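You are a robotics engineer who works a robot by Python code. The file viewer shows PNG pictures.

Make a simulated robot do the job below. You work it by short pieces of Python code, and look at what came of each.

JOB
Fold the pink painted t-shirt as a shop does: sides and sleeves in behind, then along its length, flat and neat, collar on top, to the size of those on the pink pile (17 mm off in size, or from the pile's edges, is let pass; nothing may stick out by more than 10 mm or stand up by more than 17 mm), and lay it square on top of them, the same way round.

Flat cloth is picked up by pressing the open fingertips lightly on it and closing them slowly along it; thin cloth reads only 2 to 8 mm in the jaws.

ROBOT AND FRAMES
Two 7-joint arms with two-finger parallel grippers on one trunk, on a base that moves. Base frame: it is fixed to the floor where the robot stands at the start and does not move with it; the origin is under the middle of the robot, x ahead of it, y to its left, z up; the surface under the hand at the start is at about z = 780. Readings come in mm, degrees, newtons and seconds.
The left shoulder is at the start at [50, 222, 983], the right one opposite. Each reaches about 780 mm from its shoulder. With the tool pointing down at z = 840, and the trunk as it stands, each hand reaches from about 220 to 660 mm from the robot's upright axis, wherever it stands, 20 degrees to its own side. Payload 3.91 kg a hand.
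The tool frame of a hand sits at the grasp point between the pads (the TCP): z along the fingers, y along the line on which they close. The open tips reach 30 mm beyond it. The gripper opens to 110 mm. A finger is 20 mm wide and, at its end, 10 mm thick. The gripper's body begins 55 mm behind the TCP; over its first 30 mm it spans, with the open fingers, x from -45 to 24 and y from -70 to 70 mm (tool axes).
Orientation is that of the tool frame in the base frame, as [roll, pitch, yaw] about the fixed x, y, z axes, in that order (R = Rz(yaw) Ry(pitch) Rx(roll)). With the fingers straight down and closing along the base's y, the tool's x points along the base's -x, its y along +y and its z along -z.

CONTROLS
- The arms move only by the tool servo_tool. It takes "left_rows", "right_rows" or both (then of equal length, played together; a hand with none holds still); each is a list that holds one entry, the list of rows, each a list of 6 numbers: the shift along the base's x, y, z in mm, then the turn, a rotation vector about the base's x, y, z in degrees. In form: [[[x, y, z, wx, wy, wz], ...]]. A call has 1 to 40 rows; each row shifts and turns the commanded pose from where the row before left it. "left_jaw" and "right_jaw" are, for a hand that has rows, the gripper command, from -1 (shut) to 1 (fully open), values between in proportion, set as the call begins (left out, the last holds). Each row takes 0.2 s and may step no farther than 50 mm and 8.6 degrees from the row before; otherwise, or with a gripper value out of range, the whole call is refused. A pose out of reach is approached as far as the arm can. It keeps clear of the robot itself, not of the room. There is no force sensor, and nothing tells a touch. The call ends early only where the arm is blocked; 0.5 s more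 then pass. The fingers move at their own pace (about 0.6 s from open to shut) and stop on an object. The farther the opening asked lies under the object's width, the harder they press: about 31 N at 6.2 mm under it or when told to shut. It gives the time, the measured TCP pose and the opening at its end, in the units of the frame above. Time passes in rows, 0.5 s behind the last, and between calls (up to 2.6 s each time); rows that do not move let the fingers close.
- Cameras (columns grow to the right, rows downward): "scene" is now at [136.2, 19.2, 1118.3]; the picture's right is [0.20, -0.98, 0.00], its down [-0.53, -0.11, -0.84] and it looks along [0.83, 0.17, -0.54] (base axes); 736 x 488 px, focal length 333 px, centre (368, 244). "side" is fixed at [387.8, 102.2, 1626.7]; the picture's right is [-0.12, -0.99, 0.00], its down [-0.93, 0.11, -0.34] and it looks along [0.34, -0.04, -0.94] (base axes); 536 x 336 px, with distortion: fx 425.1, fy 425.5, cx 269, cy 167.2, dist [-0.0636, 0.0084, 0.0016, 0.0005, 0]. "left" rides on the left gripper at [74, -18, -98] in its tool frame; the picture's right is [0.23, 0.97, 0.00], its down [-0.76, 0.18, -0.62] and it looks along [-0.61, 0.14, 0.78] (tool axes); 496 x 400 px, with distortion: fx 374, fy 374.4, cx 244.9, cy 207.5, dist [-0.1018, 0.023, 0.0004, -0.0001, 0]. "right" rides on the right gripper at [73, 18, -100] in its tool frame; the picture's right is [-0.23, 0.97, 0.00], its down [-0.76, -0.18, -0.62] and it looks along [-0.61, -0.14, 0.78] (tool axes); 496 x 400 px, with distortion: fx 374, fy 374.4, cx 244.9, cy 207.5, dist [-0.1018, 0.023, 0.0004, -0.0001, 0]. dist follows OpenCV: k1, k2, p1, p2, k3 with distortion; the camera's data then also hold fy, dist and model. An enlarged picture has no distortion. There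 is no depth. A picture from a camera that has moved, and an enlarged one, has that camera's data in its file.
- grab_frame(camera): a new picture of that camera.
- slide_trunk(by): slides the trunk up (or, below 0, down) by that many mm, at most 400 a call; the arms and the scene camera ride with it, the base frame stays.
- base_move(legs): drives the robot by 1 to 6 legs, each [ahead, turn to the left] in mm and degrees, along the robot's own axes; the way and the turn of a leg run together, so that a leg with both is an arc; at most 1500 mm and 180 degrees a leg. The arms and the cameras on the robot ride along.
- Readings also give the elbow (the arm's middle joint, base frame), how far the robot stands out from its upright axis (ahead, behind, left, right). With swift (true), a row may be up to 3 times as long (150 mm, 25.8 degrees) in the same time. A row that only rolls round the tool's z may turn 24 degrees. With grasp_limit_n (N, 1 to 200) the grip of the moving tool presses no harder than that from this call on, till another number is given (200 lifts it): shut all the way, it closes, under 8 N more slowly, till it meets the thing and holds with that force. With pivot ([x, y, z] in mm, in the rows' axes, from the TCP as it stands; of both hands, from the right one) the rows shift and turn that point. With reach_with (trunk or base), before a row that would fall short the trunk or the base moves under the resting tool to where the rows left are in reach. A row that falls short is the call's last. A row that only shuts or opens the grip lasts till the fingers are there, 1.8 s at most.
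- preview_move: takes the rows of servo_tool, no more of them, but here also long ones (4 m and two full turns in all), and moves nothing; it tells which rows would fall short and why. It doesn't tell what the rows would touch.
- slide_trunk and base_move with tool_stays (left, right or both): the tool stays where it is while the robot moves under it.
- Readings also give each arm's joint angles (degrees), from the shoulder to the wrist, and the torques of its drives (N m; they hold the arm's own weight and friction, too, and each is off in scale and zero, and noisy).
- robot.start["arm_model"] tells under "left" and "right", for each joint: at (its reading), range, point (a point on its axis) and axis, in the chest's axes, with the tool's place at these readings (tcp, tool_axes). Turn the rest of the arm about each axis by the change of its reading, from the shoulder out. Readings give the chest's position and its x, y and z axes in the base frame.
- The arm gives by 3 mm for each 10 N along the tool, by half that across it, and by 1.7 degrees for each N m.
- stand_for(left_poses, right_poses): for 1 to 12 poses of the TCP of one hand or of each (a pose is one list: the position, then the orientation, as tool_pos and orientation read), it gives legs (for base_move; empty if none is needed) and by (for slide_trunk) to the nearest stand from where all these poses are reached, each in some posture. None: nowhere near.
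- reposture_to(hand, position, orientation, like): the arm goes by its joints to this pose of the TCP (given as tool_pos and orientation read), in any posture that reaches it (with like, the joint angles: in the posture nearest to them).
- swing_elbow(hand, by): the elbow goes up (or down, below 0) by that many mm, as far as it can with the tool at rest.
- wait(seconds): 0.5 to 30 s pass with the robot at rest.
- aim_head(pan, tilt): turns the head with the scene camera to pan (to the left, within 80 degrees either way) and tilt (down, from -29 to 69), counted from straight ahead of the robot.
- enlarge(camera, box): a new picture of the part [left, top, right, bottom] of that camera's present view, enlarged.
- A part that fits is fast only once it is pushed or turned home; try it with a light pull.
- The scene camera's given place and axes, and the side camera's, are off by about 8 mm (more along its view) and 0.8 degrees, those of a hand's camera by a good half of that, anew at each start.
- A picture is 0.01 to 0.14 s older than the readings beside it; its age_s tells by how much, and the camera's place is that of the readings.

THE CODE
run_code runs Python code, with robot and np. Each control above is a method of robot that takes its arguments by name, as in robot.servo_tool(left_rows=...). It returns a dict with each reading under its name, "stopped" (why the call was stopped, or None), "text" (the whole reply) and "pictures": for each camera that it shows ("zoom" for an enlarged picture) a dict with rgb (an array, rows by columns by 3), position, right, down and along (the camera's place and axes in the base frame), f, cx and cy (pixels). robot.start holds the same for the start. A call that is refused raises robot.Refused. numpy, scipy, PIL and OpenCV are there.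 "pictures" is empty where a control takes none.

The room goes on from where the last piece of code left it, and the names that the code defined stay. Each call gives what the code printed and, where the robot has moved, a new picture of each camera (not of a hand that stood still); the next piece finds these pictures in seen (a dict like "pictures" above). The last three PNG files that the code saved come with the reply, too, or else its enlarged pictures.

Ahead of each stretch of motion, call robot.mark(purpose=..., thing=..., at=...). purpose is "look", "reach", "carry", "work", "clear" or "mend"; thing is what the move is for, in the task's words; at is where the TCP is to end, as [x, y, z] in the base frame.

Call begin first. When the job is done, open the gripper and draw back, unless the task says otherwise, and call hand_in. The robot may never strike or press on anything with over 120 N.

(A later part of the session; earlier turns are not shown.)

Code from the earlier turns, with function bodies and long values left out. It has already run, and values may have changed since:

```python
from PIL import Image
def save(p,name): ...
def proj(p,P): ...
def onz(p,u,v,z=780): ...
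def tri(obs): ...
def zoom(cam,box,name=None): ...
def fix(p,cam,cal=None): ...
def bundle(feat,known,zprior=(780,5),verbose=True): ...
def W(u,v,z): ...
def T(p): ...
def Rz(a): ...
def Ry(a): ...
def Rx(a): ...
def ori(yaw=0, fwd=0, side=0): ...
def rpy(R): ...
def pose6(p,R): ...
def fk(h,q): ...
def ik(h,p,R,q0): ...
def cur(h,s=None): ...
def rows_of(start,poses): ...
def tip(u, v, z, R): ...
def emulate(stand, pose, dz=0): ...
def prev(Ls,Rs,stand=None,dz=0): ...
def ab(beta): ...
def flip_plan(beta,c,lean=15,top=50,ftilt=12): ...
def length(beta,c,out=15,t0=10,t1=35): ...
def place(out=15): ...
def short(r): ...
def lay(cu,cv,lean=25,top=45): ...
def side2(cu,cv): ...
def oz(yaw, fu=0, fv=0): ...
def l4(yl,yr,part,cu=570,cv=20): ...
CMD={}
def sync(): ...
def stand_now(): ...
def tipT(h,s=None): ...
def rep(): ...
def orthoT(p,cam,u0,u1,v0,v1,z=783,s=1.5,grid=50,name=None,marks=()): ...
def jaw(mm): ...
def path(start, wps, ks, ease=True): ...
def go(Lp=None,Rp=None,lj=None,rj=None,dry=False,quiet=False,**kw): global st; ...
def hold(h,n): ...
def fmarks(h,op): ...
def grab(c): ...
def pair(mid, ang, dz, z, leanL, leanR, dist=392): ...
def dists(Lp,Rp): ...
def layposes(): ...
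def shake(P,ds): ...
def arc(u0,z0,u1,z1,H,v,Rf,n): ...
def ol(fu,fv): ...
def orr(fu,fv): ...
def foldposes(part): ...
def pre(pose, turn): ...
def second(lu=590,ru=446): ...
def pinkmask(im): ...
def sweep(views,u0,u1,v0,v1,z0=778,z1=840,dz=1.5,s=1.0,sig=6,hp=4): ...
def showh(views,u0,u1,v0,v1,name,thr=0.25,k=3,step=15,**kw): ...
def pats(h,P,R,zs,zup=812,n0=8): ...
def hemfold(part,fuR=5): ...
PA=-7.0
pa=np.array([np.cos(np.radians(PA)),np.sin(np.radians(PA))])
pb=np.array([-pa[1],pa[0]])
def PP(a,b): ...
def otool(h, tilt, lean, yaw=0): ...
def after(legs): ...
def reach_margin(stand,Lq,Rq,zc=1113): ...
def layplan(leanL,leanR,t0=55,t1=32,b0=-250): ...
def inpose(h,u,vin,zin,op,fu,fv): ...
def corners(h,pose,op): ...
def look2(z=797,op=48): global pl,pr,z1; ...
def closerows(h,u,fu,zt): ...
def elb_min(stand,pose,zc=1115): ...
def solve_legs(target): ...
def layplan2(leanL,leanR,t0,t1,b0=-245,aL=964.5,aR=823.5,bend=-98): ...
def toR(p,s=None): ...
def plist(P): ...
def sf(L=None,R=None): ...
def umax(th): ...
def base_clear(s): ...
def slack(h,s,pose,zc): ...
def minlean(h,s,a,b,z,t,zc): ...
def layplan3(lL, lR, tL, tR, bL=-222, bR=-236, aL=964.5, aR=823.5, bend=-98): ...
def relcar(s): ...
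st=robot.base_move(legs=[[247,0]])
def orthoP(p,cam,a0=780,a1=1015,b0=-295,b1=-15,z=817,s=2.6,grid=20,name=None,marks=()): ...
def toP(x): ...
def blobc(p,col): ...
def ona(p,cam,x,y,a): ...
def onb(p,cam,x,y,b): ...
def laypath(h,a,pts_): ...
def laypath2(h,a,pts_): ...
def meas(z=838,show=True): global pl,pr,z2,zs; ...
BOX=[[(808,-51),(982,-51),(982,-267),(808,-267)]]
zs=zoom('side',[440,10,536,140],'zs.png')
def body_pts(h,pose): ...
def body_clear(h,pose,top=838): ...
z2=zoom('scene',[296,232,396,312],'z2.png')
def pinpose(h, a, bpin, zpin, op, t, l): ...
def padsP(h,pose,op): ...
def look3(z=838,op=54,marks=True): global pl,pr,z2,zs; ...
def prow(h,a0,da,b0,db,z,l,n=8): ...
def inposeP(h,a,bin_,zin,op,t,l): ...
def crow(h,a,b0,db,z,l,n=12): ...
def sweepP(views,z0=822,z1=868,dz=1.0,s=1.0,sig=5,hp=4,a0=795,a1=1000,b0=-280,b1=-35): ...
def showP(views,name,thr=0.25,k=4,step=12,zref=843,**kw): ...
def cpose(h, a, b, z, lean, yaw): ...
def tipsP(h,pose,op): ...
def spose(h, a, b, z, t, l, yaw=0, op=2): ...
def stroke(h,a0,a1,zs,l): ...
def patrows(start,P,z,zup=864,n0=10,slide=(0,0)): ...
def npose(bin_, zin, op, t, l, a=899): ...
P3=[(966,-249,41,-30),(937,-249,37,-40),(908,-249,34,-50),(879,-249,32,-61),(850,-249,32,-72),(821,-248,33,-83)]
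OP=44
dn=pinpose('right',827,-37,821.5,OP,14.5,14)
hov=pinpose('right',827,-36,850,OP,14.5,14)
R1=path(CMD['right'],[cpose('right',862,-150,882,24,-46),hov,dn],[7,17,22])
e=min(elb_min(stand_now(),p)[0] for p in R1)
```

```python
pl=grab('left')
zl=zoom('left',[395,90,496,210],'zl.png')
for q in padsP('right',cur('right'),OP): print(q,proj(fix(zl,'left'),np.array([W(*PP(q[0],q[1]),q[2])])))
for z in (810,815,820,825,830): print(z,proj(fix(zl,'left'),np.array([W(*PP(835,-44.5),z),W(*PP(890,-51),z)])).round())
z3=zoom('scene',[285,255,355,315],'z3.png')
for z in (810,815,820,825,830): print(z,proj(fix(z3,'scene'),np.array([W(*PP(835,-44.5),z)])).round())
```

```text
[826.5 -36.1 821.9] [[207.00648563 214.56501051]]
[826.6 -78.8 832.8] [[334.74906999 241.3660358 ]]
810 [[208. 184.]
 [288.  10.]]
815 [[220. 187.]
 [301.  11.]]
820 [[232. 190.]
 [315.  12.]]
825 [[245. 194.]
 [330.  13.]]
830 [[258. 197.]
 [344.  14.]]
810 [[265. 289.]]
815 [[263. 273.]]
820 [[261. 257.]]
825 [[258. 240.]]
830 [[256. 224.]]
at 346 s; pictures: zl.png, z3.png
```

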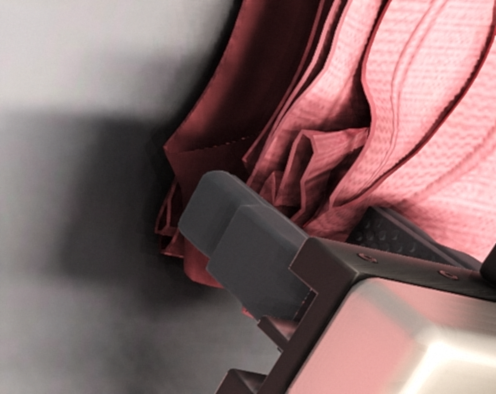

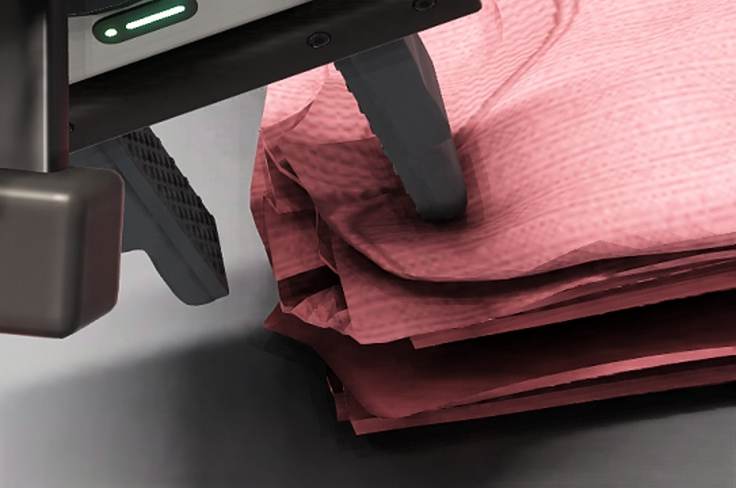

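```python
R1=[]
for i in range(1,10):
    f=min((i+0.2)/8,1);op=44-21*f;zp=np.interp(f,[0,.25,1],[821.5,818.5,819.5]);zi=832.5-2*f
    R1.append(pinpose('right',827.5,-37-18.5*f,zp,op,np.degrees(np.arcsin((zi-zp)/op)),14+4*f))
print(padsP('right',R1[-1],23))
robot.mark(purpose='work',thing='hem corner of the pink t-shirt, tucking it in',at=R1[-1][0].round().tolist())
go(None,R1,rj=23,grasp_limit_n=7.9)
zr=zoom('right',[110,20,400,260],'zr.png');zl=zoom('left',[395,90,496,210],'zl.png');z3=zoom('scene',[285,255,355,315],'z3.png')
print(padsP('right',cur('right'),st['right_opening']))
```

```text
[array([827.5, -55.5, 819.5]), array([827.5, -75.7, 830.5])]
t 348.0 stopped None stand [257.6 -53.1 -12. ] chest z 1113.7
left tip [840.5 109.8 959.8] err [ 0.4 -0.2 -0.3] open 23.9 q [110.0, 59.8, -108.1, 95.9, -83.1, 64.3, 42.9] elbow [ 558.  363. 1165.]
right tip [ 819.8 -164.7  828. ] err [-0.1  1.   1.1] open 22.9 q [84.6, -16.3, -107.9, 40.7, -112.3, 87.3, -128.0] elbow [ 552. -239. 1081.]
[array([827.1, -54.6, 820.7]), array([827.1, -74.7, 831.6])]
at 348 s; pictures: scene, right, side, zr.png, zl.png, z3.png
```

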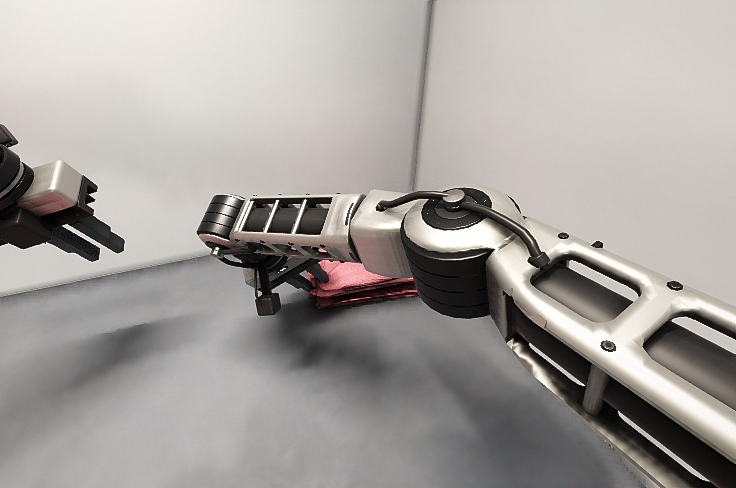

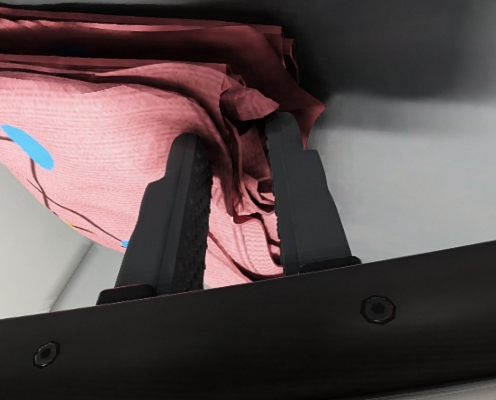

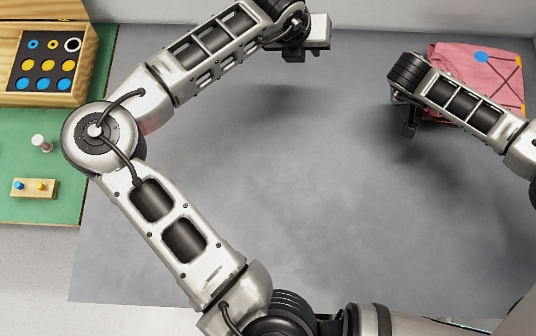

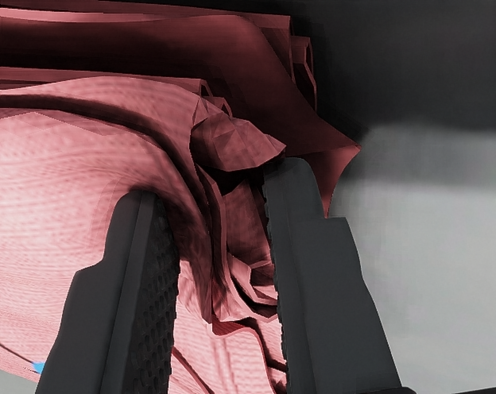

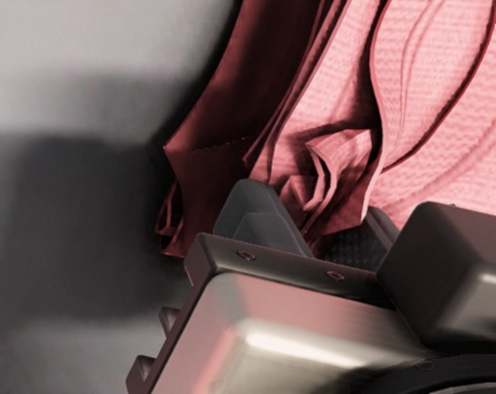

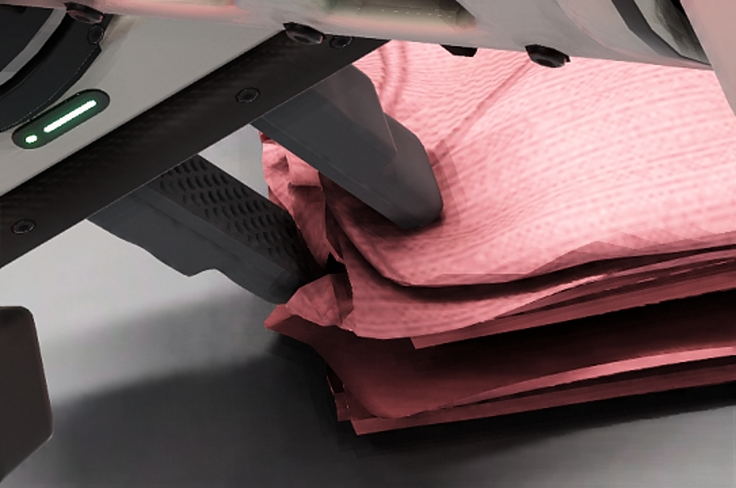

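```python
tt=np.degrees(np.arcsin(9/18))
R1=path(CMD['right'],[pinpose('right',827.5,-60.5,820.5,18,tt,18)],[2],ease=False);R1+=[R1[-1]]*2
robot.mark(purpose='work',thing='hem corner of the pink t-shirt, tucking it in',at=R1[-1][0].round().tolist())
go(None,R1,rj=18,quiet=True)
R2=path(CMD['right'],[pinpose('right',824,-46,838,30,26,18),pinpose('right',815,-30,885,30,16,16),tip(*PP(790,-25),935,otool('right',4,12))],[3,7,12])
e=min(elb_min(stand_now(),p)[0] for p in R2);print(e)
robot.mark(purpose='clear',thing='folded pink t-shirt on the pile',at=R2[-1][0].round().tolist())
go(None,R2,rj=30)
meas(835);z3=zoom('scene',[296,205,440,315],'z3.png');zl=zoom('left',[395,90,496,210],'zl.png')
```

```text
-323
t 351.9 stopped None stand [257.6 -53.1 -12. ] chest z 1113.2
left tip [840.5 109.8 959.8] err [ 0.4 -0.2 -0.3] open 23.9 q [110.1, 59.8, -108.0, 95.9, -83.0, 64.3, 42.8] elbow [ 558.  363. 1164.]
right tip [ 780.8 -120.4  935.5] err [-0.3  0.9  0.4] open 30.4 q [94.2, -0.3, -89.0, 66.1, -99.2, 90.5, -119.4] elbow [ 554. -322. 1136.]
scene blue [[966.2, -167.3, 835.0], [851.5, -172.9, 835.0]]
side blue [[845.3, -173.8, 835.0]]
left blue []
right blue [[845.5, -179.0, 835.0]]
at 352 s; pictures: scene, right, side, o.png, z3.png, zl.png
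```

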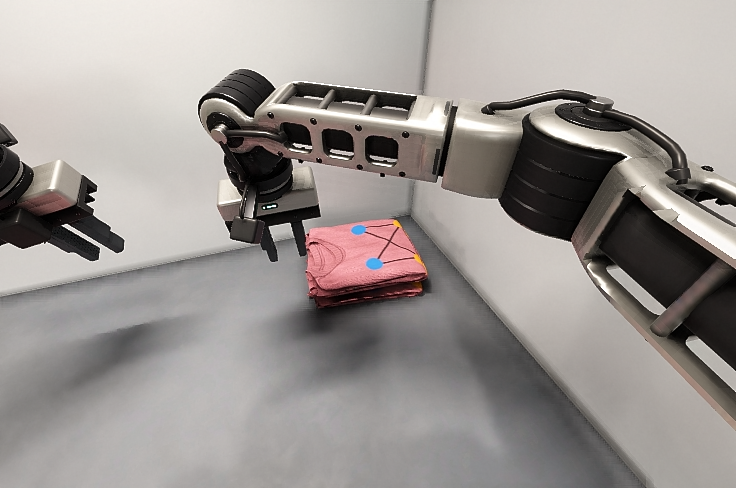

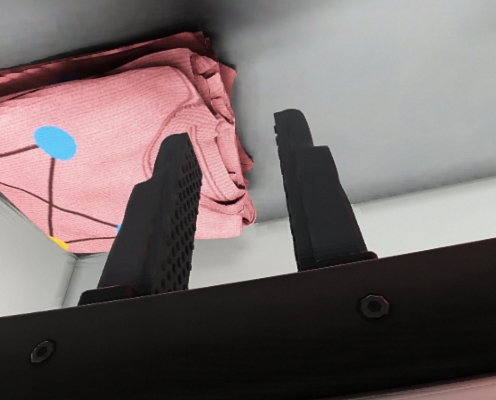

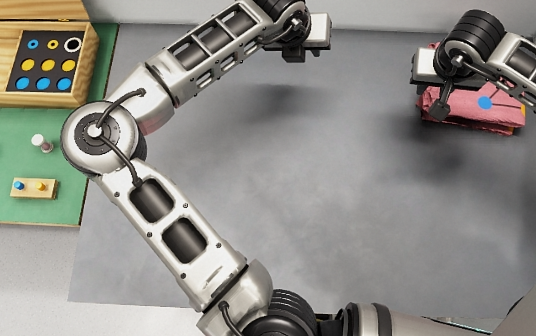

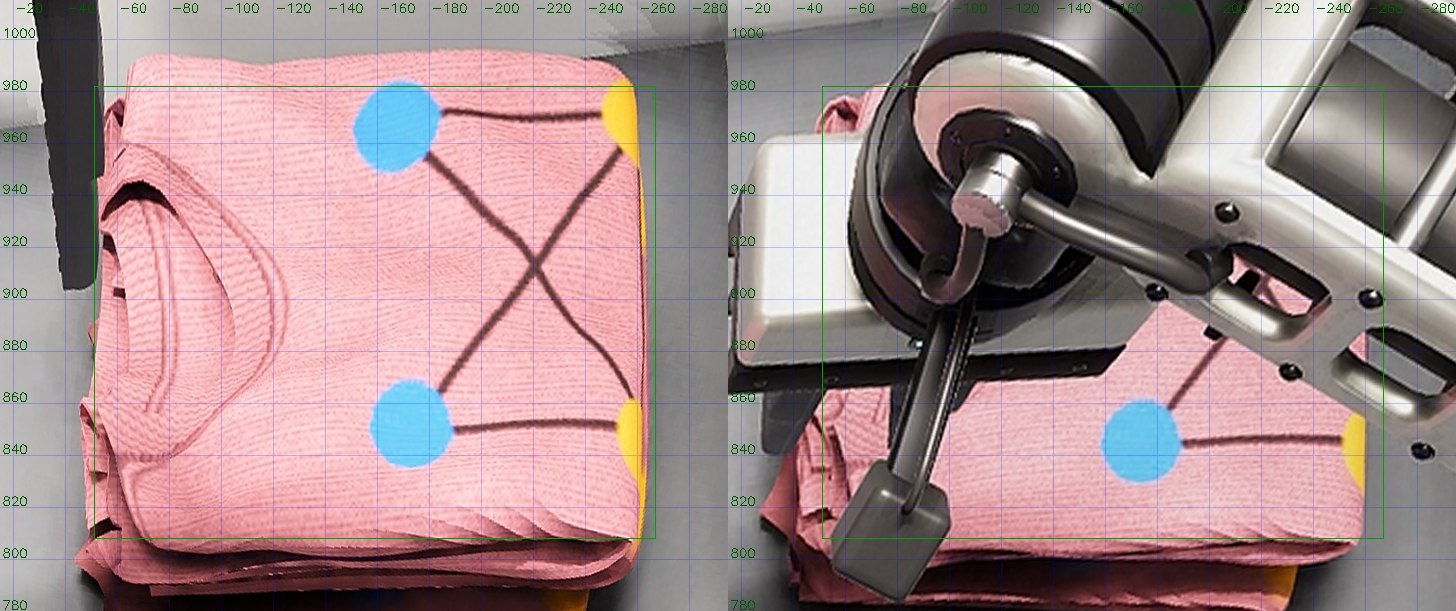

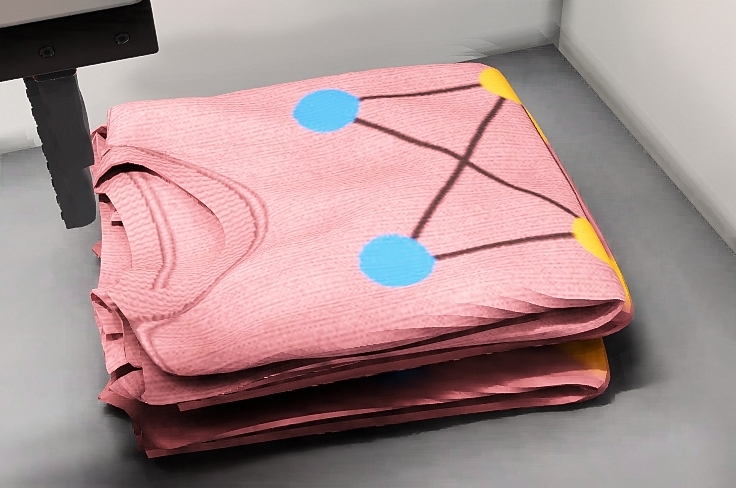

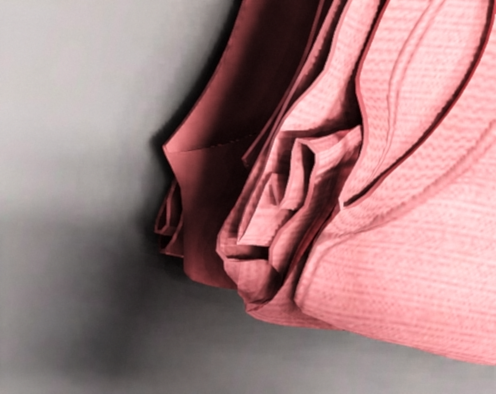

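```python
pr=grab('right');zr=zoom('right',[0,20,300,262],'zr.png');pl=grab('left')
Z,C=showP([(z3,'scene'),(zr,'right'),(zl,'left'),(zs,'side')],'hm.png')
X,e=tri([(fix(z3,'scene'),*blobc(z3,'b')[1]),(fix(pr,'right'),*sorted(blobc(pr,'b'),key=lambda c:c[0])[0])]);print('near dot',toP(X).round(1),np.round(e,1))
za=zoom('scene',[385,212,445,305])
A_=orthoP(za,'scene',780,1000,-295,-225,z=831,s=4.2,grid=10,marks=BOX);B_=orthoP(za,'scene',780,1000,-295,-225,z=811,s=4.2,grid=10,marks=BOX)
zc=zoom('scene',[296,220,366,318]);C_=orthoP(zc,'scene',780,1000,-110,-30,z=830,s=4.2,grid=10,marks=BOX);D_=orthoP(zr,'right',780,1000,-110,-30,z=830,s=4.2,grid=10,marks=BOX)
Image.fromarray(np.concatenate([C_,D_,A_,B_],1)).save('o.png')
```

```text
near dot [ 837.5 -169.1  846.9] [0.5 0.5]
at 352 s; pictures: zr.png, hm.png, o.png
```

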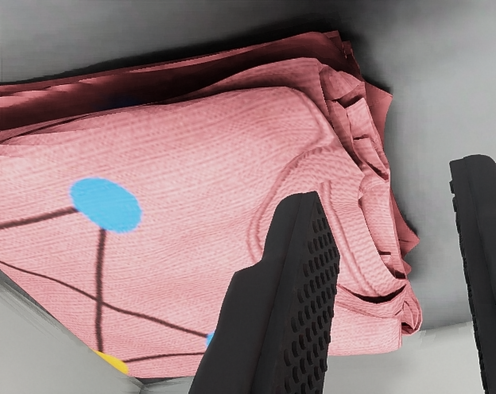

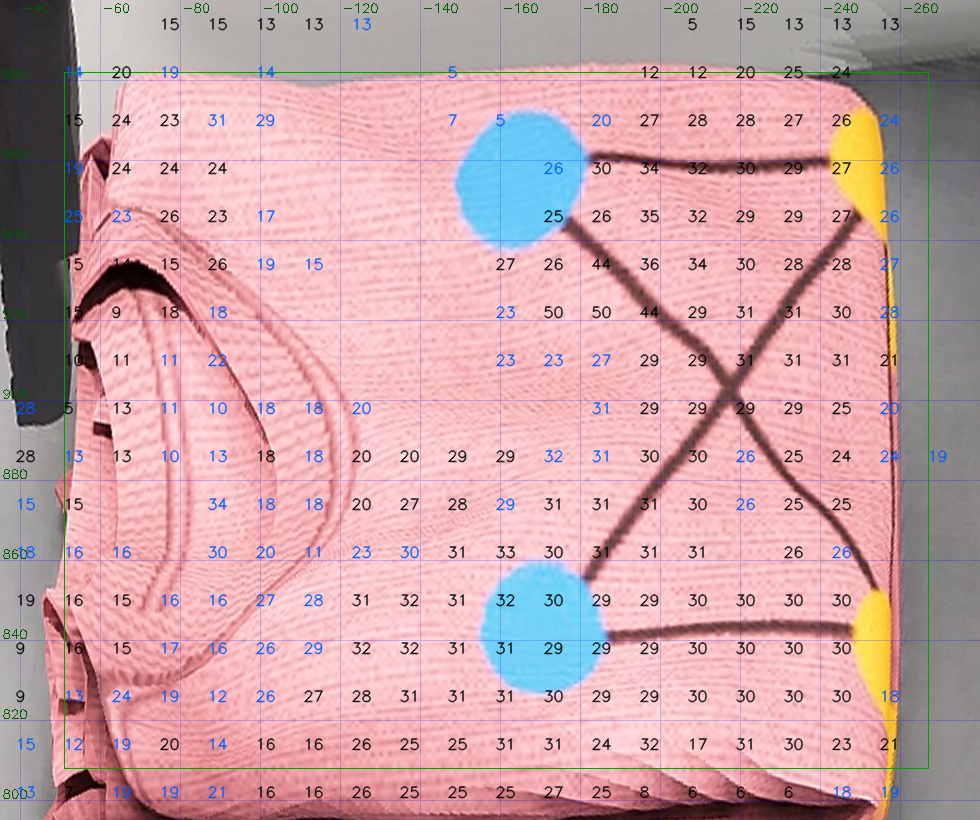

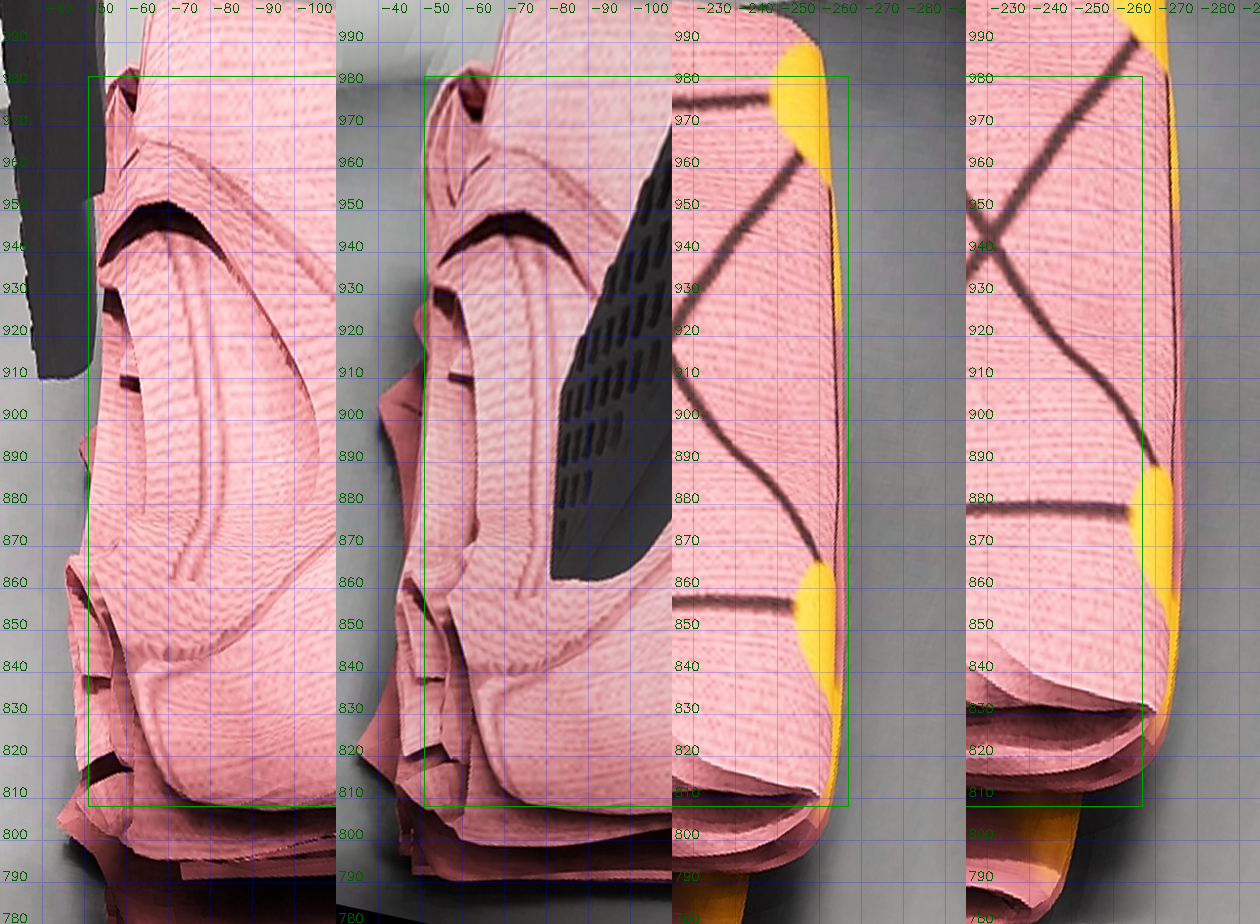

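```python
def rpose(a,bin_,zin,op,lean,roll,tilt=0):
    # lowest pad corner of the +b finger at (a,bin_,zin); roll>0 puts the -b finger lower
    R=otool('right',tilt,lean);R=R@Rz(roll)
    y=T(R[:,1]);y=y*np.sign(y[:2]@pb)
    if y[2]<0 and roll>0:
        R=otool('right',tilt,lean)@Rz(-roll);y=T(R[:,1]);y=y*np.sign(y[:2]@pb)
    x=T(R[:,0]);x=x*np.sign(x[2])
    return tip(*(np.array([*PP(a,bin_),zin])-y*op/2+x*7),R)
for a,ln,ro,tl in[(897,45,22,0),(905,40,24,0),(915,35,26,0),(925,30,30,0),(925,28,30,2),(935,30,30,3)]:
    p=rpose(a,-238,831,36,ln,ro,tl);w=T(p[0]-p[1][:,2]*190)
    print(a,ln,ro,padsP('right',p,36),elb_min(stand_now(),p),w.round(),body_clear('right',p,848))
```

```text
897 45 22 [array([ 897., -238.,  831.]), array([ 887.5, -271.4,  821.5])] (-490, 466) [ 704. -346.  986.] pile 20 table 61 back 177 right 16
905 40 24 [array([ 905., -238.,  831.]), array([ 893.8, -270.9,  821.6])] (-479, 484) [ 726. -348.  999.] pile 26 table 75 back 159 right 14
915 35 26 [array([ 915., -238.,  831.]), array([ 902.1, -270.4,  821.9])] (-464, 505) [ 750. -351. 1010.] pile 32 table 88 back 139 right 12
925 30 30 [array([ 925., -238.,  831.]), array([ 909.4, -269.2,  822. ])] (-444, 528) [ 775. -354. 1020.] pile 36 table 95 back 119 right 10
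925 28 30 [array([ 925., -238.,  831.]), array([ 909.1, -269.5,  823.6])] (-435, 534) [ 783. -348. 1024.] pile 40 table 101 back 115 right 13
935 30 30 [array([ 935., -238.,  831.]), array([ 919.4, -269.6,  823.6])] (-430, 538) [ 786. -346. 1021.] pile 34 table 99 back 109 right 13
at 352 s; pictures: none, as the robot has not moved
```

```python
def strokeR(a0,a1,b0,b1,zs,ln,yw,n0=9):
    P=path(CMD['right'],[cpose('right',a0,b0-3,zs[0]+26,ln,yw),cpose('right',a0,b0,zs[0],ln,yw)],[n0,n0+4],ease=False)
    P+=path(P[-1],[cpose('right',(a0+a1)/2,(b0+b1)/2,zs[1],ln,yw),cpose('right',a1,b1,zs[2],ln,yw)],[7,14],ease=False)
    P+=path(P[-1],[cpose('right',a1,b1+3,zs[2]+18,ln,yw),cpose('right',a1,b1+5,890,ln,yw)],[2,6],ease=False)
    return P
R1=strokeR(836,832,-135,-62,(833.5,831,829.5),16,-45)
e=min(elb_min(stand_now(),p)[0] for p in R1);print(len(R1),e,tipsP('right',R1[26],22))
robot.mark(purpose='work',thing='near shoulder of the pink t-shirt, stroking it over the hem',at=R1[26][0].round().tolist())
def endlook():
    global zc,zr,za,z3
    zc=zoom('scene',[290,220,366,318]);zr=grab('right');za=zoom('scene',[385,212,445,305]);z3=zoom('scene',[290,205,440,315],'z3.png')
    C_=orthoP(zc,'scene',780,1000,-110,-20,z=830,s=4.2,grid=10,marks=BOX);D_=orthoP(zr,'right',780,1000,-110,-20,z=830,s=4.2,grid=10,marks=BOX)
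    A_=orthoP(za,'scene',780,1000,-295,-225,z=831,s=4.2,grid=10,marks=BOX)
    Image.fromarray(np.concatenate([C_,D_,A_],1)).save('o.png')
    print('dots',[toP(onz(fix(z3,'scene'),*c,845)).round(1).tolist() for c in blobc(z3,'b')])
if e>=-384 and go(None,R1,rj=22): endlook()
```

```text
33 -369 [array([843.3, -50.7, 829.5]), array([820.7, -73.3, 829.5])]
t 358.9 stopped None stand [257.6 -53.1 -12. ] chest z 1113.2
left tip [840.5 109.8 959.7] err [ 0.4 -0.2 -0.4] open 23.9 q [110.1, 59.8, -108.0, 95.9, -83.0, 64.3, 42.9] elbow [ 558.  363. 1164.]
right tip [ 822.5 -162.3  892.4] err [-0.5  0.9  0.4] open 21.7 q [89.9, -6.2, -92.3, 47.6, -104.5, 89.4, -86.2] elbow [ 557. -291. 1112.]
dots [[932.6, -145.1, 845.0], [831.2, -117.0, 845.0]]
at 359 s; pictures: scene, right, side, z3.png, o.png
```

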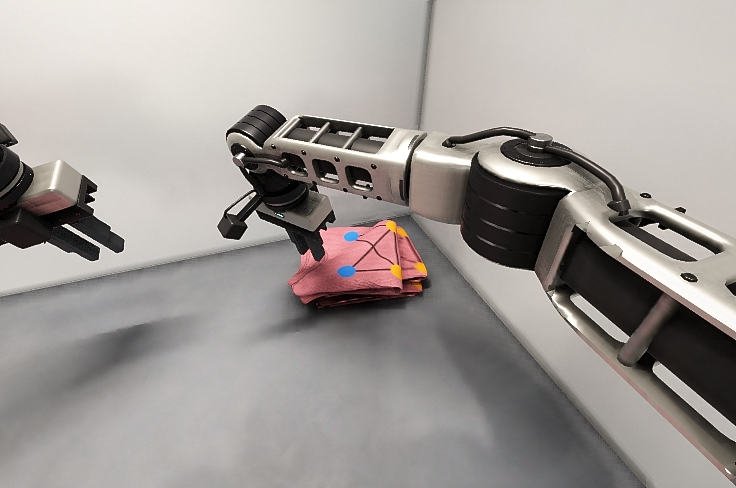

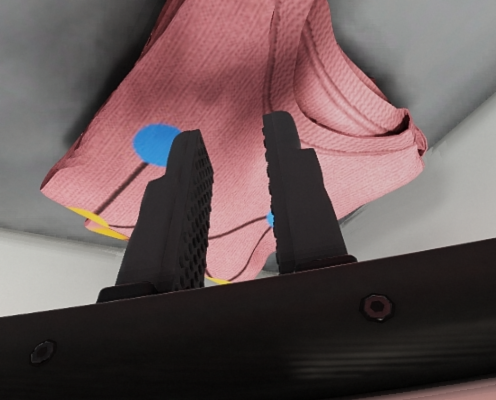

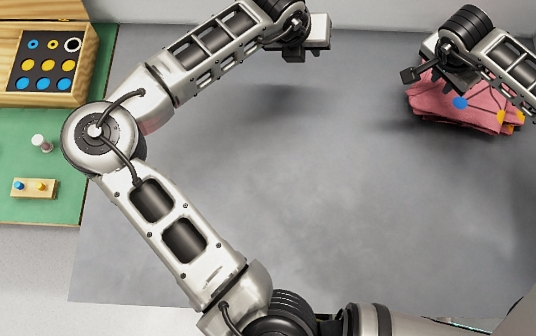

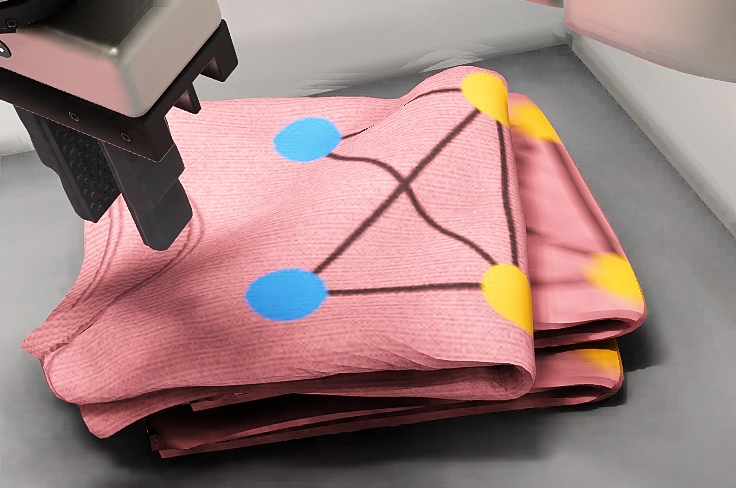

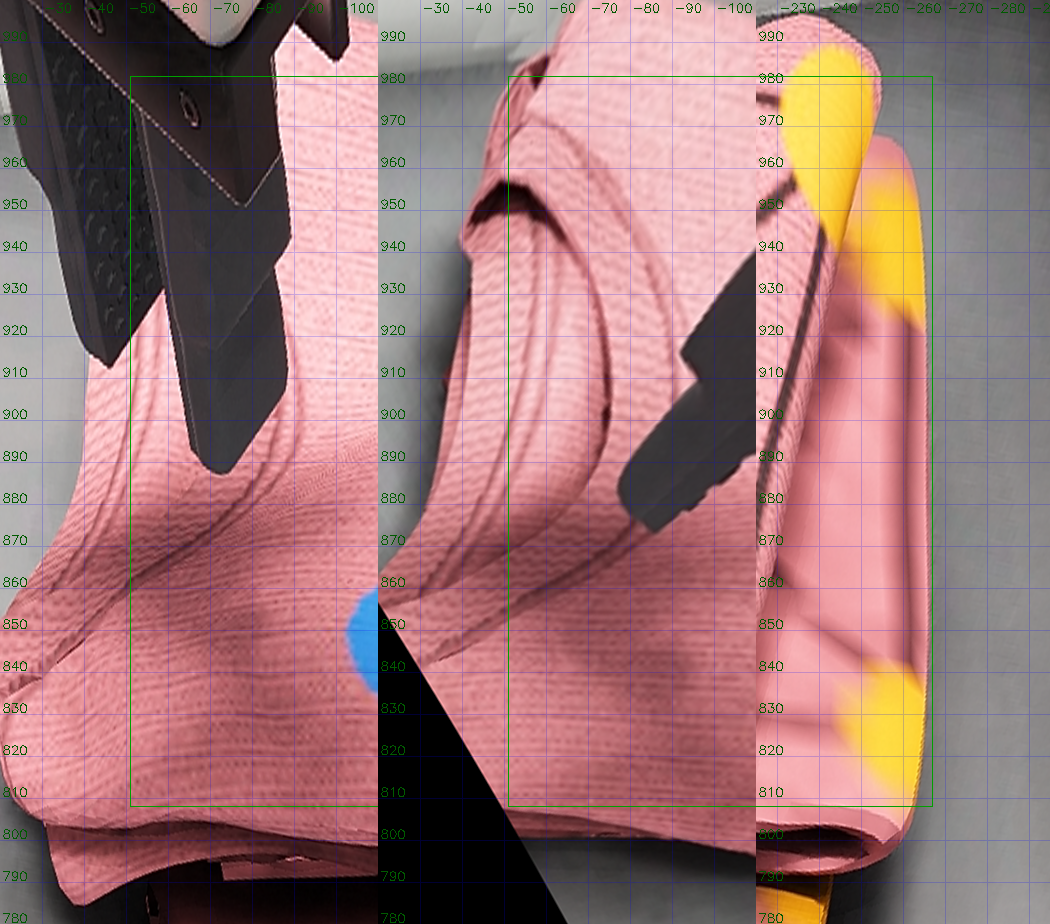

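```python
meas(845)
save(z2,'z2.png')
Image.fromarray(np.concatenate([pl['rgb'],pr['rgb']],1).astype(np.uint8)).save('h.png')
```

```text
scene blue [[932.8, -145.1, 845.0], [831.3, -117.0, 845.0]]
side blue [[829.8, -116.8, 845.0]]
left blue []
right blue [[824.5, -120.1, 845.0], [924.2, -151.4, 845.0]]
at 359 s; pictures: o.png, z2.png, h.png
```

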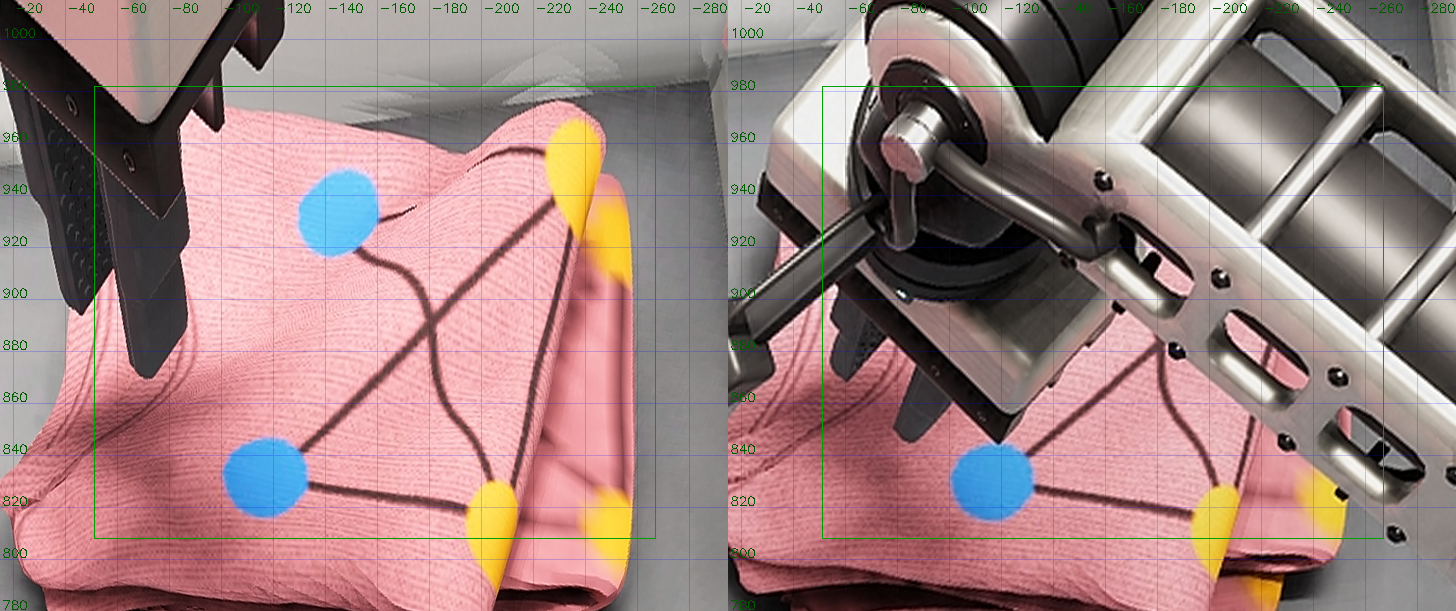

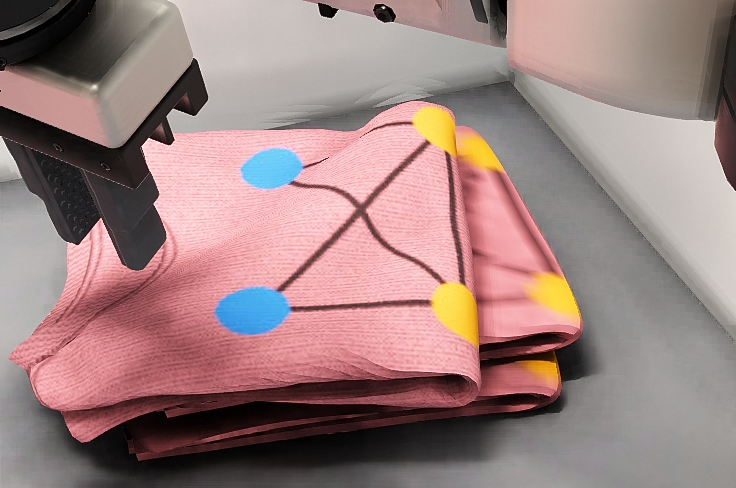

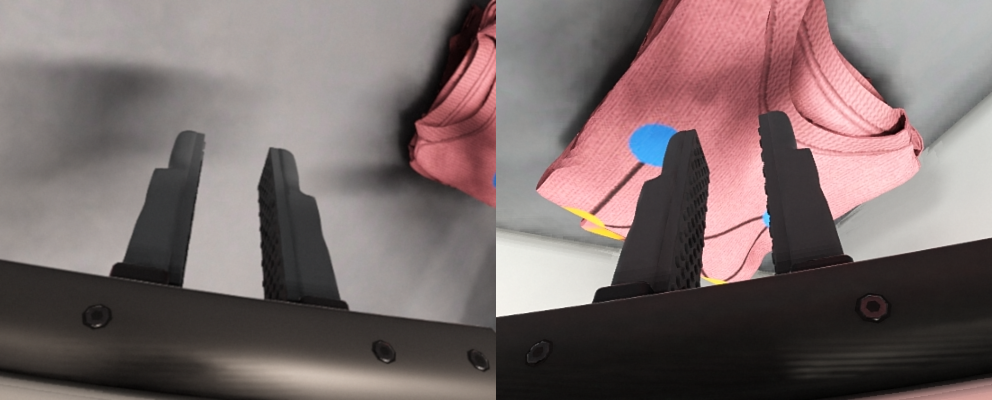

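```python
print(stand_now(),PA,st['right_elbow'] if 'right_elbow' in st else [k for k in st.keys()])
def gpose(a,bin_,zin,op,lean,roll,yaw=0,tilt=0):
    # lowest pad corner of the +b finger at (a,bin_,zin); roll>0 puts the -b finger lower
    for s in (1,-1):
        R=otool('right',tilt,lean,yaw)@Rz(s*roll)
        y=T(R[:,1]);y=y*np.sign(y[:2]@pb)
        y0=T(otool('right',tilt,lean,yaw)[:,1]);y0=y0*np.sign(y0[:2]@pb)
        if y[2]>=y0[2]: break
    x=T(R[:,0]);x=x*np.sign(x[2])
    return tip(*(np.array([*PP(a,bin_),zin])-y*op/2+x*7),R)
def cdir(pose):
    y=T(pose[1][:,1]);y=y*np.sign(y[:2]@pb)
    return round(float(np.degrees(np.arctan2(y[:2]@pa,y[:2]@pb))),1),round(float(np.degrees(np.arcsin(y[2]))),1)
S0=stand_now()
for back in (0,50,105):
    S=(S0[0]-back*np.cos(np.radians(S0[2])),S0[1]-back*np.sin(np.radians(S0[2])),S0[2])
    for ln,rl,yw0,yw1 in((10,0,-13,-3),(20,20,-10,0),(30,25,-8,0),(45,22,-8,0),(45,30,-8,-4)):
        p0=gpose(855,-195,831,44,ln,rl,yw0);p1=gpose(862,-248,836,10,ln,rl,yw1)
        print(back,ln,rl,'elb',elb_min(S,p0),elb_min(S,p1),cdir(p0),cdir(p1),body_clear('right',p0,845),'|',body_clear('right',p1,845))
```

```text
[257.60297312 -53.09715848 -12.        ] -7.0 [503.0, -376.0, 1112.0]
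0 10 0 elb (-417, 532) (-428, 541) (13.0, 0.0) (3.0, 0.0) pile 67 table 132 back 154 right 60 | pile 72 table 137 back 157 right 25
0 20 20 elb (-449, 491) (-465, 503) (28.9, 6.7) (18.9, 6.7) pile 56 table 115 back 166 right 62 | pile 61 table 122 back 161 right 18
0 30 25 elb (-468, 459) (-487, 471) (30.0, 12.2) (22.0, 12.2) pile 49 table 97 back 184 right 65 | pile 50 table 106 back 178 right 19
0 45 22 elb (-481, 427) (-506, 434) (23.9, 15.4) (15.9, 15.4) pile 39 table 60 back 211 right 70 | pile 38 table 70 back 208 right 22
0 45 30 elb (-481, 426) (-502, 433) (30.2, 20.7) (26.2, 20.7) pile 39 table 62 back 212 right 72 | pile 38 table 73 back 204 right 26
50 10 0 elb (-329, 581) (-311, 590) (13.0, 0.0) (3.0, 0.0) pile 67 table 132 back 154 right 60 | pile 72 table 137 back 157 right 25
50 20 20 elb (-398, 540) (-407, 553) (28.9, 6.7) (18.9, 6.7) pile 56 table 115 back 166 right 62 | pile 61 table 122 back 161 right 18
50 30 25 elb (-427, 508) (-443, 520) (30.0, 12.2) (22.0, 12.2) pile 49 table 97 back 184 right 65 | pile 50 table 106 back 178 right 19
50 45 22 elb (-447, 474) (-471, 482) (23.9, 15.4) (15.9, 15.4) pile 39 table 60 back 211 right 70 | pile 38 table 70 back 208 right 22
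50 45 30 elb (-448, 472) (-467, 481) (30.2, 20.7) (26.2, 20.7) pile 39 table 62 back 212 right 72 | pile 38 table 73 back 204 right 26
105 10 0 elb (-283, 635) (-305, 645) (13.0, 0.0) (3.0, 0.0) pile 67 table 132 back 154 right 60 | pile 72 table 137 back 157 right 25
105 20 20 elb (-278, 594) (-304, 607) (28.9, 6.7) (18.9, 6.7) pile 56 table 115 back 166 right 62 | pile 61 table 122 back 161 right 18
105 30 25 elb (-360, 561) (-362, 574) (30.0, 12.2) (22.0, 12.2) pile 49 table 97 back 184 right 65 | pile 50 table 106 back 178 right 19
105 45 22 elb (-399, 526) (-418, 535) (23.9, 15.4) (15.9, 15.4) pile 39 table 60 back 211 right 70 | pile 38 table 70 back 208 right 22
105 45 30 elb (-400, 524) (-415, 534) (30.2, 20.7) (26.2, 20.7) pile 39 table 62 back 212 right 72 | pile 38 table 73 back 204 right 26
at 359 s; pictures: none, as the robot has not moved
```

```python
def hpose(a,bin_,zin,op,phi,psi,lam):
    # lowest pad corner of the +b (inner) finger at (a,bin_,zin)
    R=otool('right',-psi,lam,-phi)
    y=T(R[:,1]);y=y*np.sign(y[:2]@pb);x=T(R[:,0]);x=x*np.sign(x[2]) if lam>1 else x*0
    return tip(*(np.array([*PP(a,bin_),zin])-y*op/2+x*7),R)
for back in (50,70,90,105):
    S=(S0[0]-back*np.cos(np.radians(S0[2])),S0[1]-back*np.sin(np.radians(S0[2])),S0[2])
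    for lam in (12,20,28,36):
        p0=hpose(855,-197,831,44,14,14,lam);p1=hpose(862,-250,836,10,5,6,lam)
        print(back,lam,'elb',elb_min(S,p0),elb_min(S,p1),cdir(p0),cdir(p1),body_clear('right',p0,845),'|',body_clear('right',p1,845))
    print('   pats',[[elb_min(S,cpose('right',a,-255,830,ln,-30)) for ln in (30,45,58)] for a in (964,900,835)])
```

```text
50 12 elb (-396, 562) (-357, 582) (14.0, 14.0) (5.0, 6.0) pile 46 table 106 back 165 right 36 | pile 69 table 127 back 160 right 12
50 20 elb (-426, 535) (-414, 553) (14.0, 14.0) (5.0, 6.0) pile 42 table 101 back 178 right 41 | pile 63 table 122 back 173 right 16
50 28 elb (-444, 510) (-442, 527) (14.0, 14.0) (5.0, 6.0) pile 40 table 94 back 191 right 48 | pile 56 table 110 back 187 right 19
50 36 elb (-455, 489) (-459, 504) (14.0, 14.0) (5.0, 6.0) pile 40 table 78 back 204 right 53 | pile 48 table 90 back 201 right 22
   pats [[(-289, 638), (-275, 607), (-265, 591)], [(-342, 575), (-380, 544), (-386, 530)], [(-425, 511), (-434, 482), (-432, 469)]]
70 12 elb (-348, 582) (-319, 602) (14.0, 14.0) (5.0, 6.0) pile 46 table 106 back 165 right 36 | pile 69 table 127 back 160 right 12
70 20 elb (-399, 554) (-377, 573) (14.0, 14.0) (5.0, 6.0) pile 42 table 101 back 178 right 41 | pile 63 table 122 back 173 right 16
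70 28 elb (-423, 530) (-417, 547) (14.0, 14.0) (5.0, 6.0) pile 40 table 94 back 191 right 48 | pile 56 table 110 back 187 right 19
70 36 elb (-437, 509) (-440, 523) (14.0, 14.0) (5.0, 6.0) pile 40 table 78 back 204 right 53 | pile 48 table 90 back 201 right 22
   pats [[(-287, 658), (-273, 626), (-263, 609)], [(-283, 595), (-350, 564), (-363, 549)], [(-404, 531), (-417, 501), (-418, 488)]]
90 12 elb (-309, 602) (-317, 622) (14.0, 14.0) (5.0, 6.0) pile 46 table 106 back 165 right 36 | pile 69 table 127 back 160 right 12
90 20 elb (-362, 574) (-314, 593) (14.0, 14.0) (5.0, 6.0) pile 42 table 101 back 178 right 41 | pile 63 table 122 back 173 right 16
90 28 elb (-398, 549) (-385, 566) (14.0, 14.0) (5.0, 6.0) pile 40 table 94 back 191 right 48 | pile 56 table 110 back 187 right 19
90 36 elb (-416, 528) (-416, 543) (14.0, 14.0) (5.0, 6.0) pile 40 table 78 back 204 right 53 | pile 48 table 90 back 201 right 22
   pats [[(-285, 678), (-271, 645), (-261, 628)], [(-281, 614), (-300, 583), (-331, 567)], [(-378, 550), (-399, 520), (-401, 506)]]
105 12 elb (-307, 616) (-316, 637) (14.0, 14.0) (5.0, 6.0) pile 46 table 106 back 165 right 36 | pile 69 table 127 back 160 right 12
105 20 elb (-301, 589) (-312, 608) (14.0, 14.0) (5.0, 6.0) pile 42 table 101 back 178 right 41 | pile 63 table 122 back 173 right 16
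105 28 elb (-374, 564) (-347, 581) (14.0, 14.0) (5.0, 6.0) pile 40 table 94 back 191 right 48 | pile 56 table 110 back 187 right 19
105 36 elb (-399, 543) (-395, 558) (14.0, 14.0) (5.0, 6.0) pile 40 table 78 back 204 right 53 | pile 48 table 90 back 201 right 22
   pats [[(-283, 692), (-269, 660), (-259, 642)], [(-279, 629), (-265, 597), (-294, 581)], [(-354, 565), (-382, 534), (-387, 520)]]
at 359 s; pictures: none, as the robot has not moved
```

```python
robot.mark(purpose='mend',thing='pink t-shirt: stand back to reach its fold',at=[float(x) for x in (CMD['right'][0]-100*np.array([np.cos(np.radians(-21.2)),np.sin(np.radians(-21.2)),0])).round()])
st=robot.base_move(legs=[[-100,0]]);sync();rep();print(stand_now(),st['stopped'])
s0=grab('scene');save(s0,'s.png')
zs=zoom('side',[390,10,536,150],'zs.png')
```

```text
t 359.9 stopped None stand [157.3 -36.7 -12. ] chest z 1113.2
left tip [737.9 131.9 961.5] err [0. 0. 0.] open 23.9 q [110.1, 59.9, -108.0, 96.0, -83.1, 64.3, 42.9] elbow [ 457.  385. 1164.]
right tip [ 720.2 -140.3  893.8] err [0. 0. 0.] open 21.7 q [89.9, -6.2, -92.3, 47.7, -104.6, 89.4, -86.1] elbow [ 457. -269. 1112.]
[157.29486293 -36.72391723 -12.        ] None
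at 360 s; pictures: scene, right, left, side, s.png, zs.png
```

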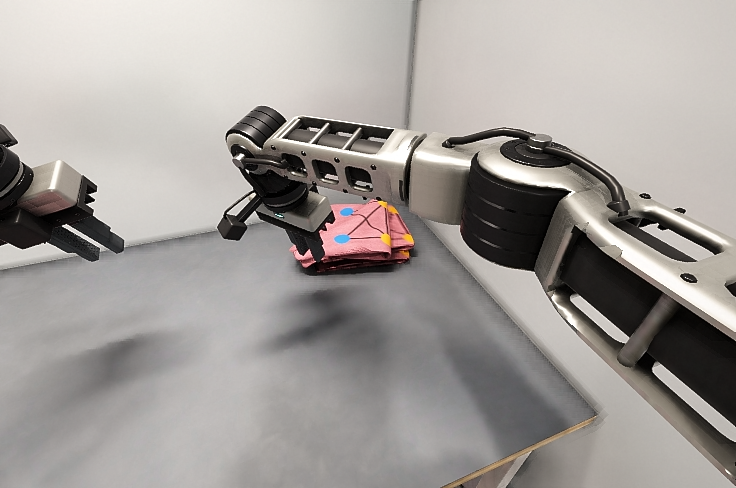

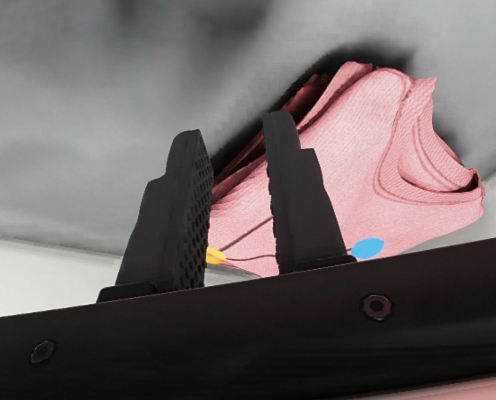

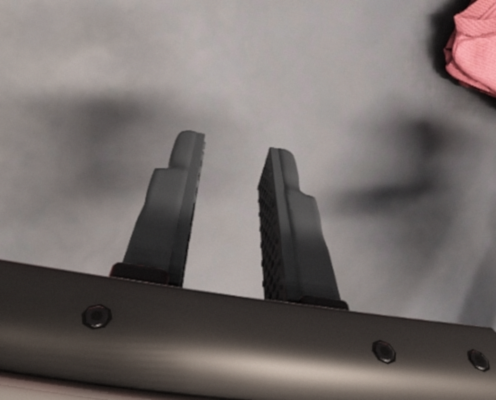

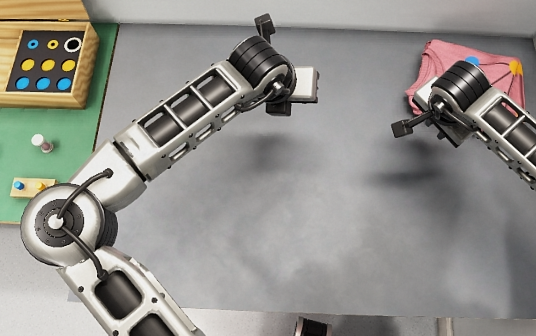

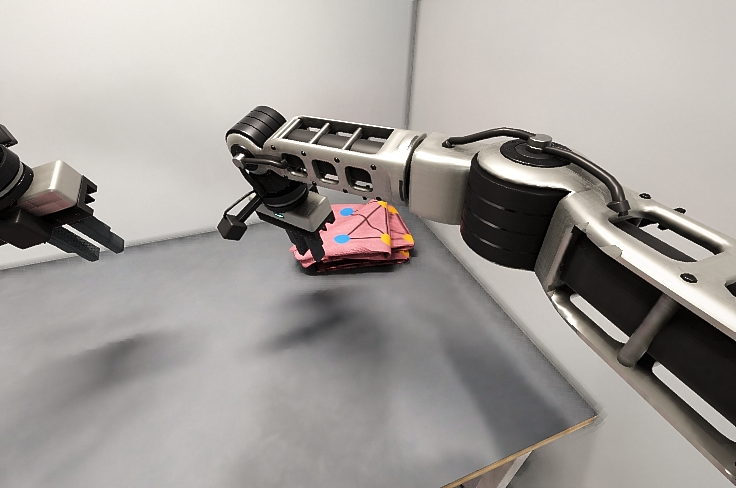

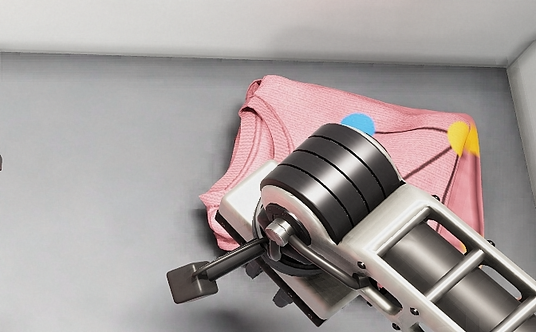

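```python
z2b=zoom('scene',[285,185,425,280],'z2.png')
Image.fromarray(np.concatenate([orthoP(z2b,'scene',z=835,marks=BOX),orthoP(zs,'side',z=835,marks=BOX)],1)).save('o.png')
for nm,p in(('scene',z2b),('side',zs)):
    print(nm,'blue',[toP(onz(fix(p,nm),*c,845)).round(1).tolist() for c in blobc(p,'b')],'yellow',[toP(onz(fix(p,nm),*c,840)).round(1).tolist() for c in blobc(p,'y')])
H=hpose(850,-197,880,44,14,14,30)
P=path(CMD['right'],[H],[12])
print([elb_min(stand_now(),p) for p in P]);print(body_clear('right',H,860))
go(Rp=P,dry=True)
print(short(prev([],P+[hpose(855,-197,831,44,14,14,30),hpose(862,-250,836,10,5,6,30),hpose(866,-256,831,10,0,6,30)])))
```

```text
scene blue [[928.2, -144.8, 845.0], [828.4, -116.9, 845.0]] yellow [[934.9, -244.8, 840.0], [813.8, -206.4, 840.0], [807.8, -251.8, 840.0], [759.9, -230.1, 840.0]]
side blue [[940.2, -144.9, 845.0]] yellow [[942.2, -242.7, 840.0]]
[(-283, 546), (-296, 543), (-310, 538), (-326, 534), (-343, 531), (-359, 529), (-372, 529), (-384, 531), (-393, 533), (-399, 537), (-402, 541), (-405, 544)]
pile 71 table 141 back 199 right 50
right 12 max step 22.7 3.8
preview: OK
OK
at 360 s; pictures: scene, side, z2.png, o.png
```

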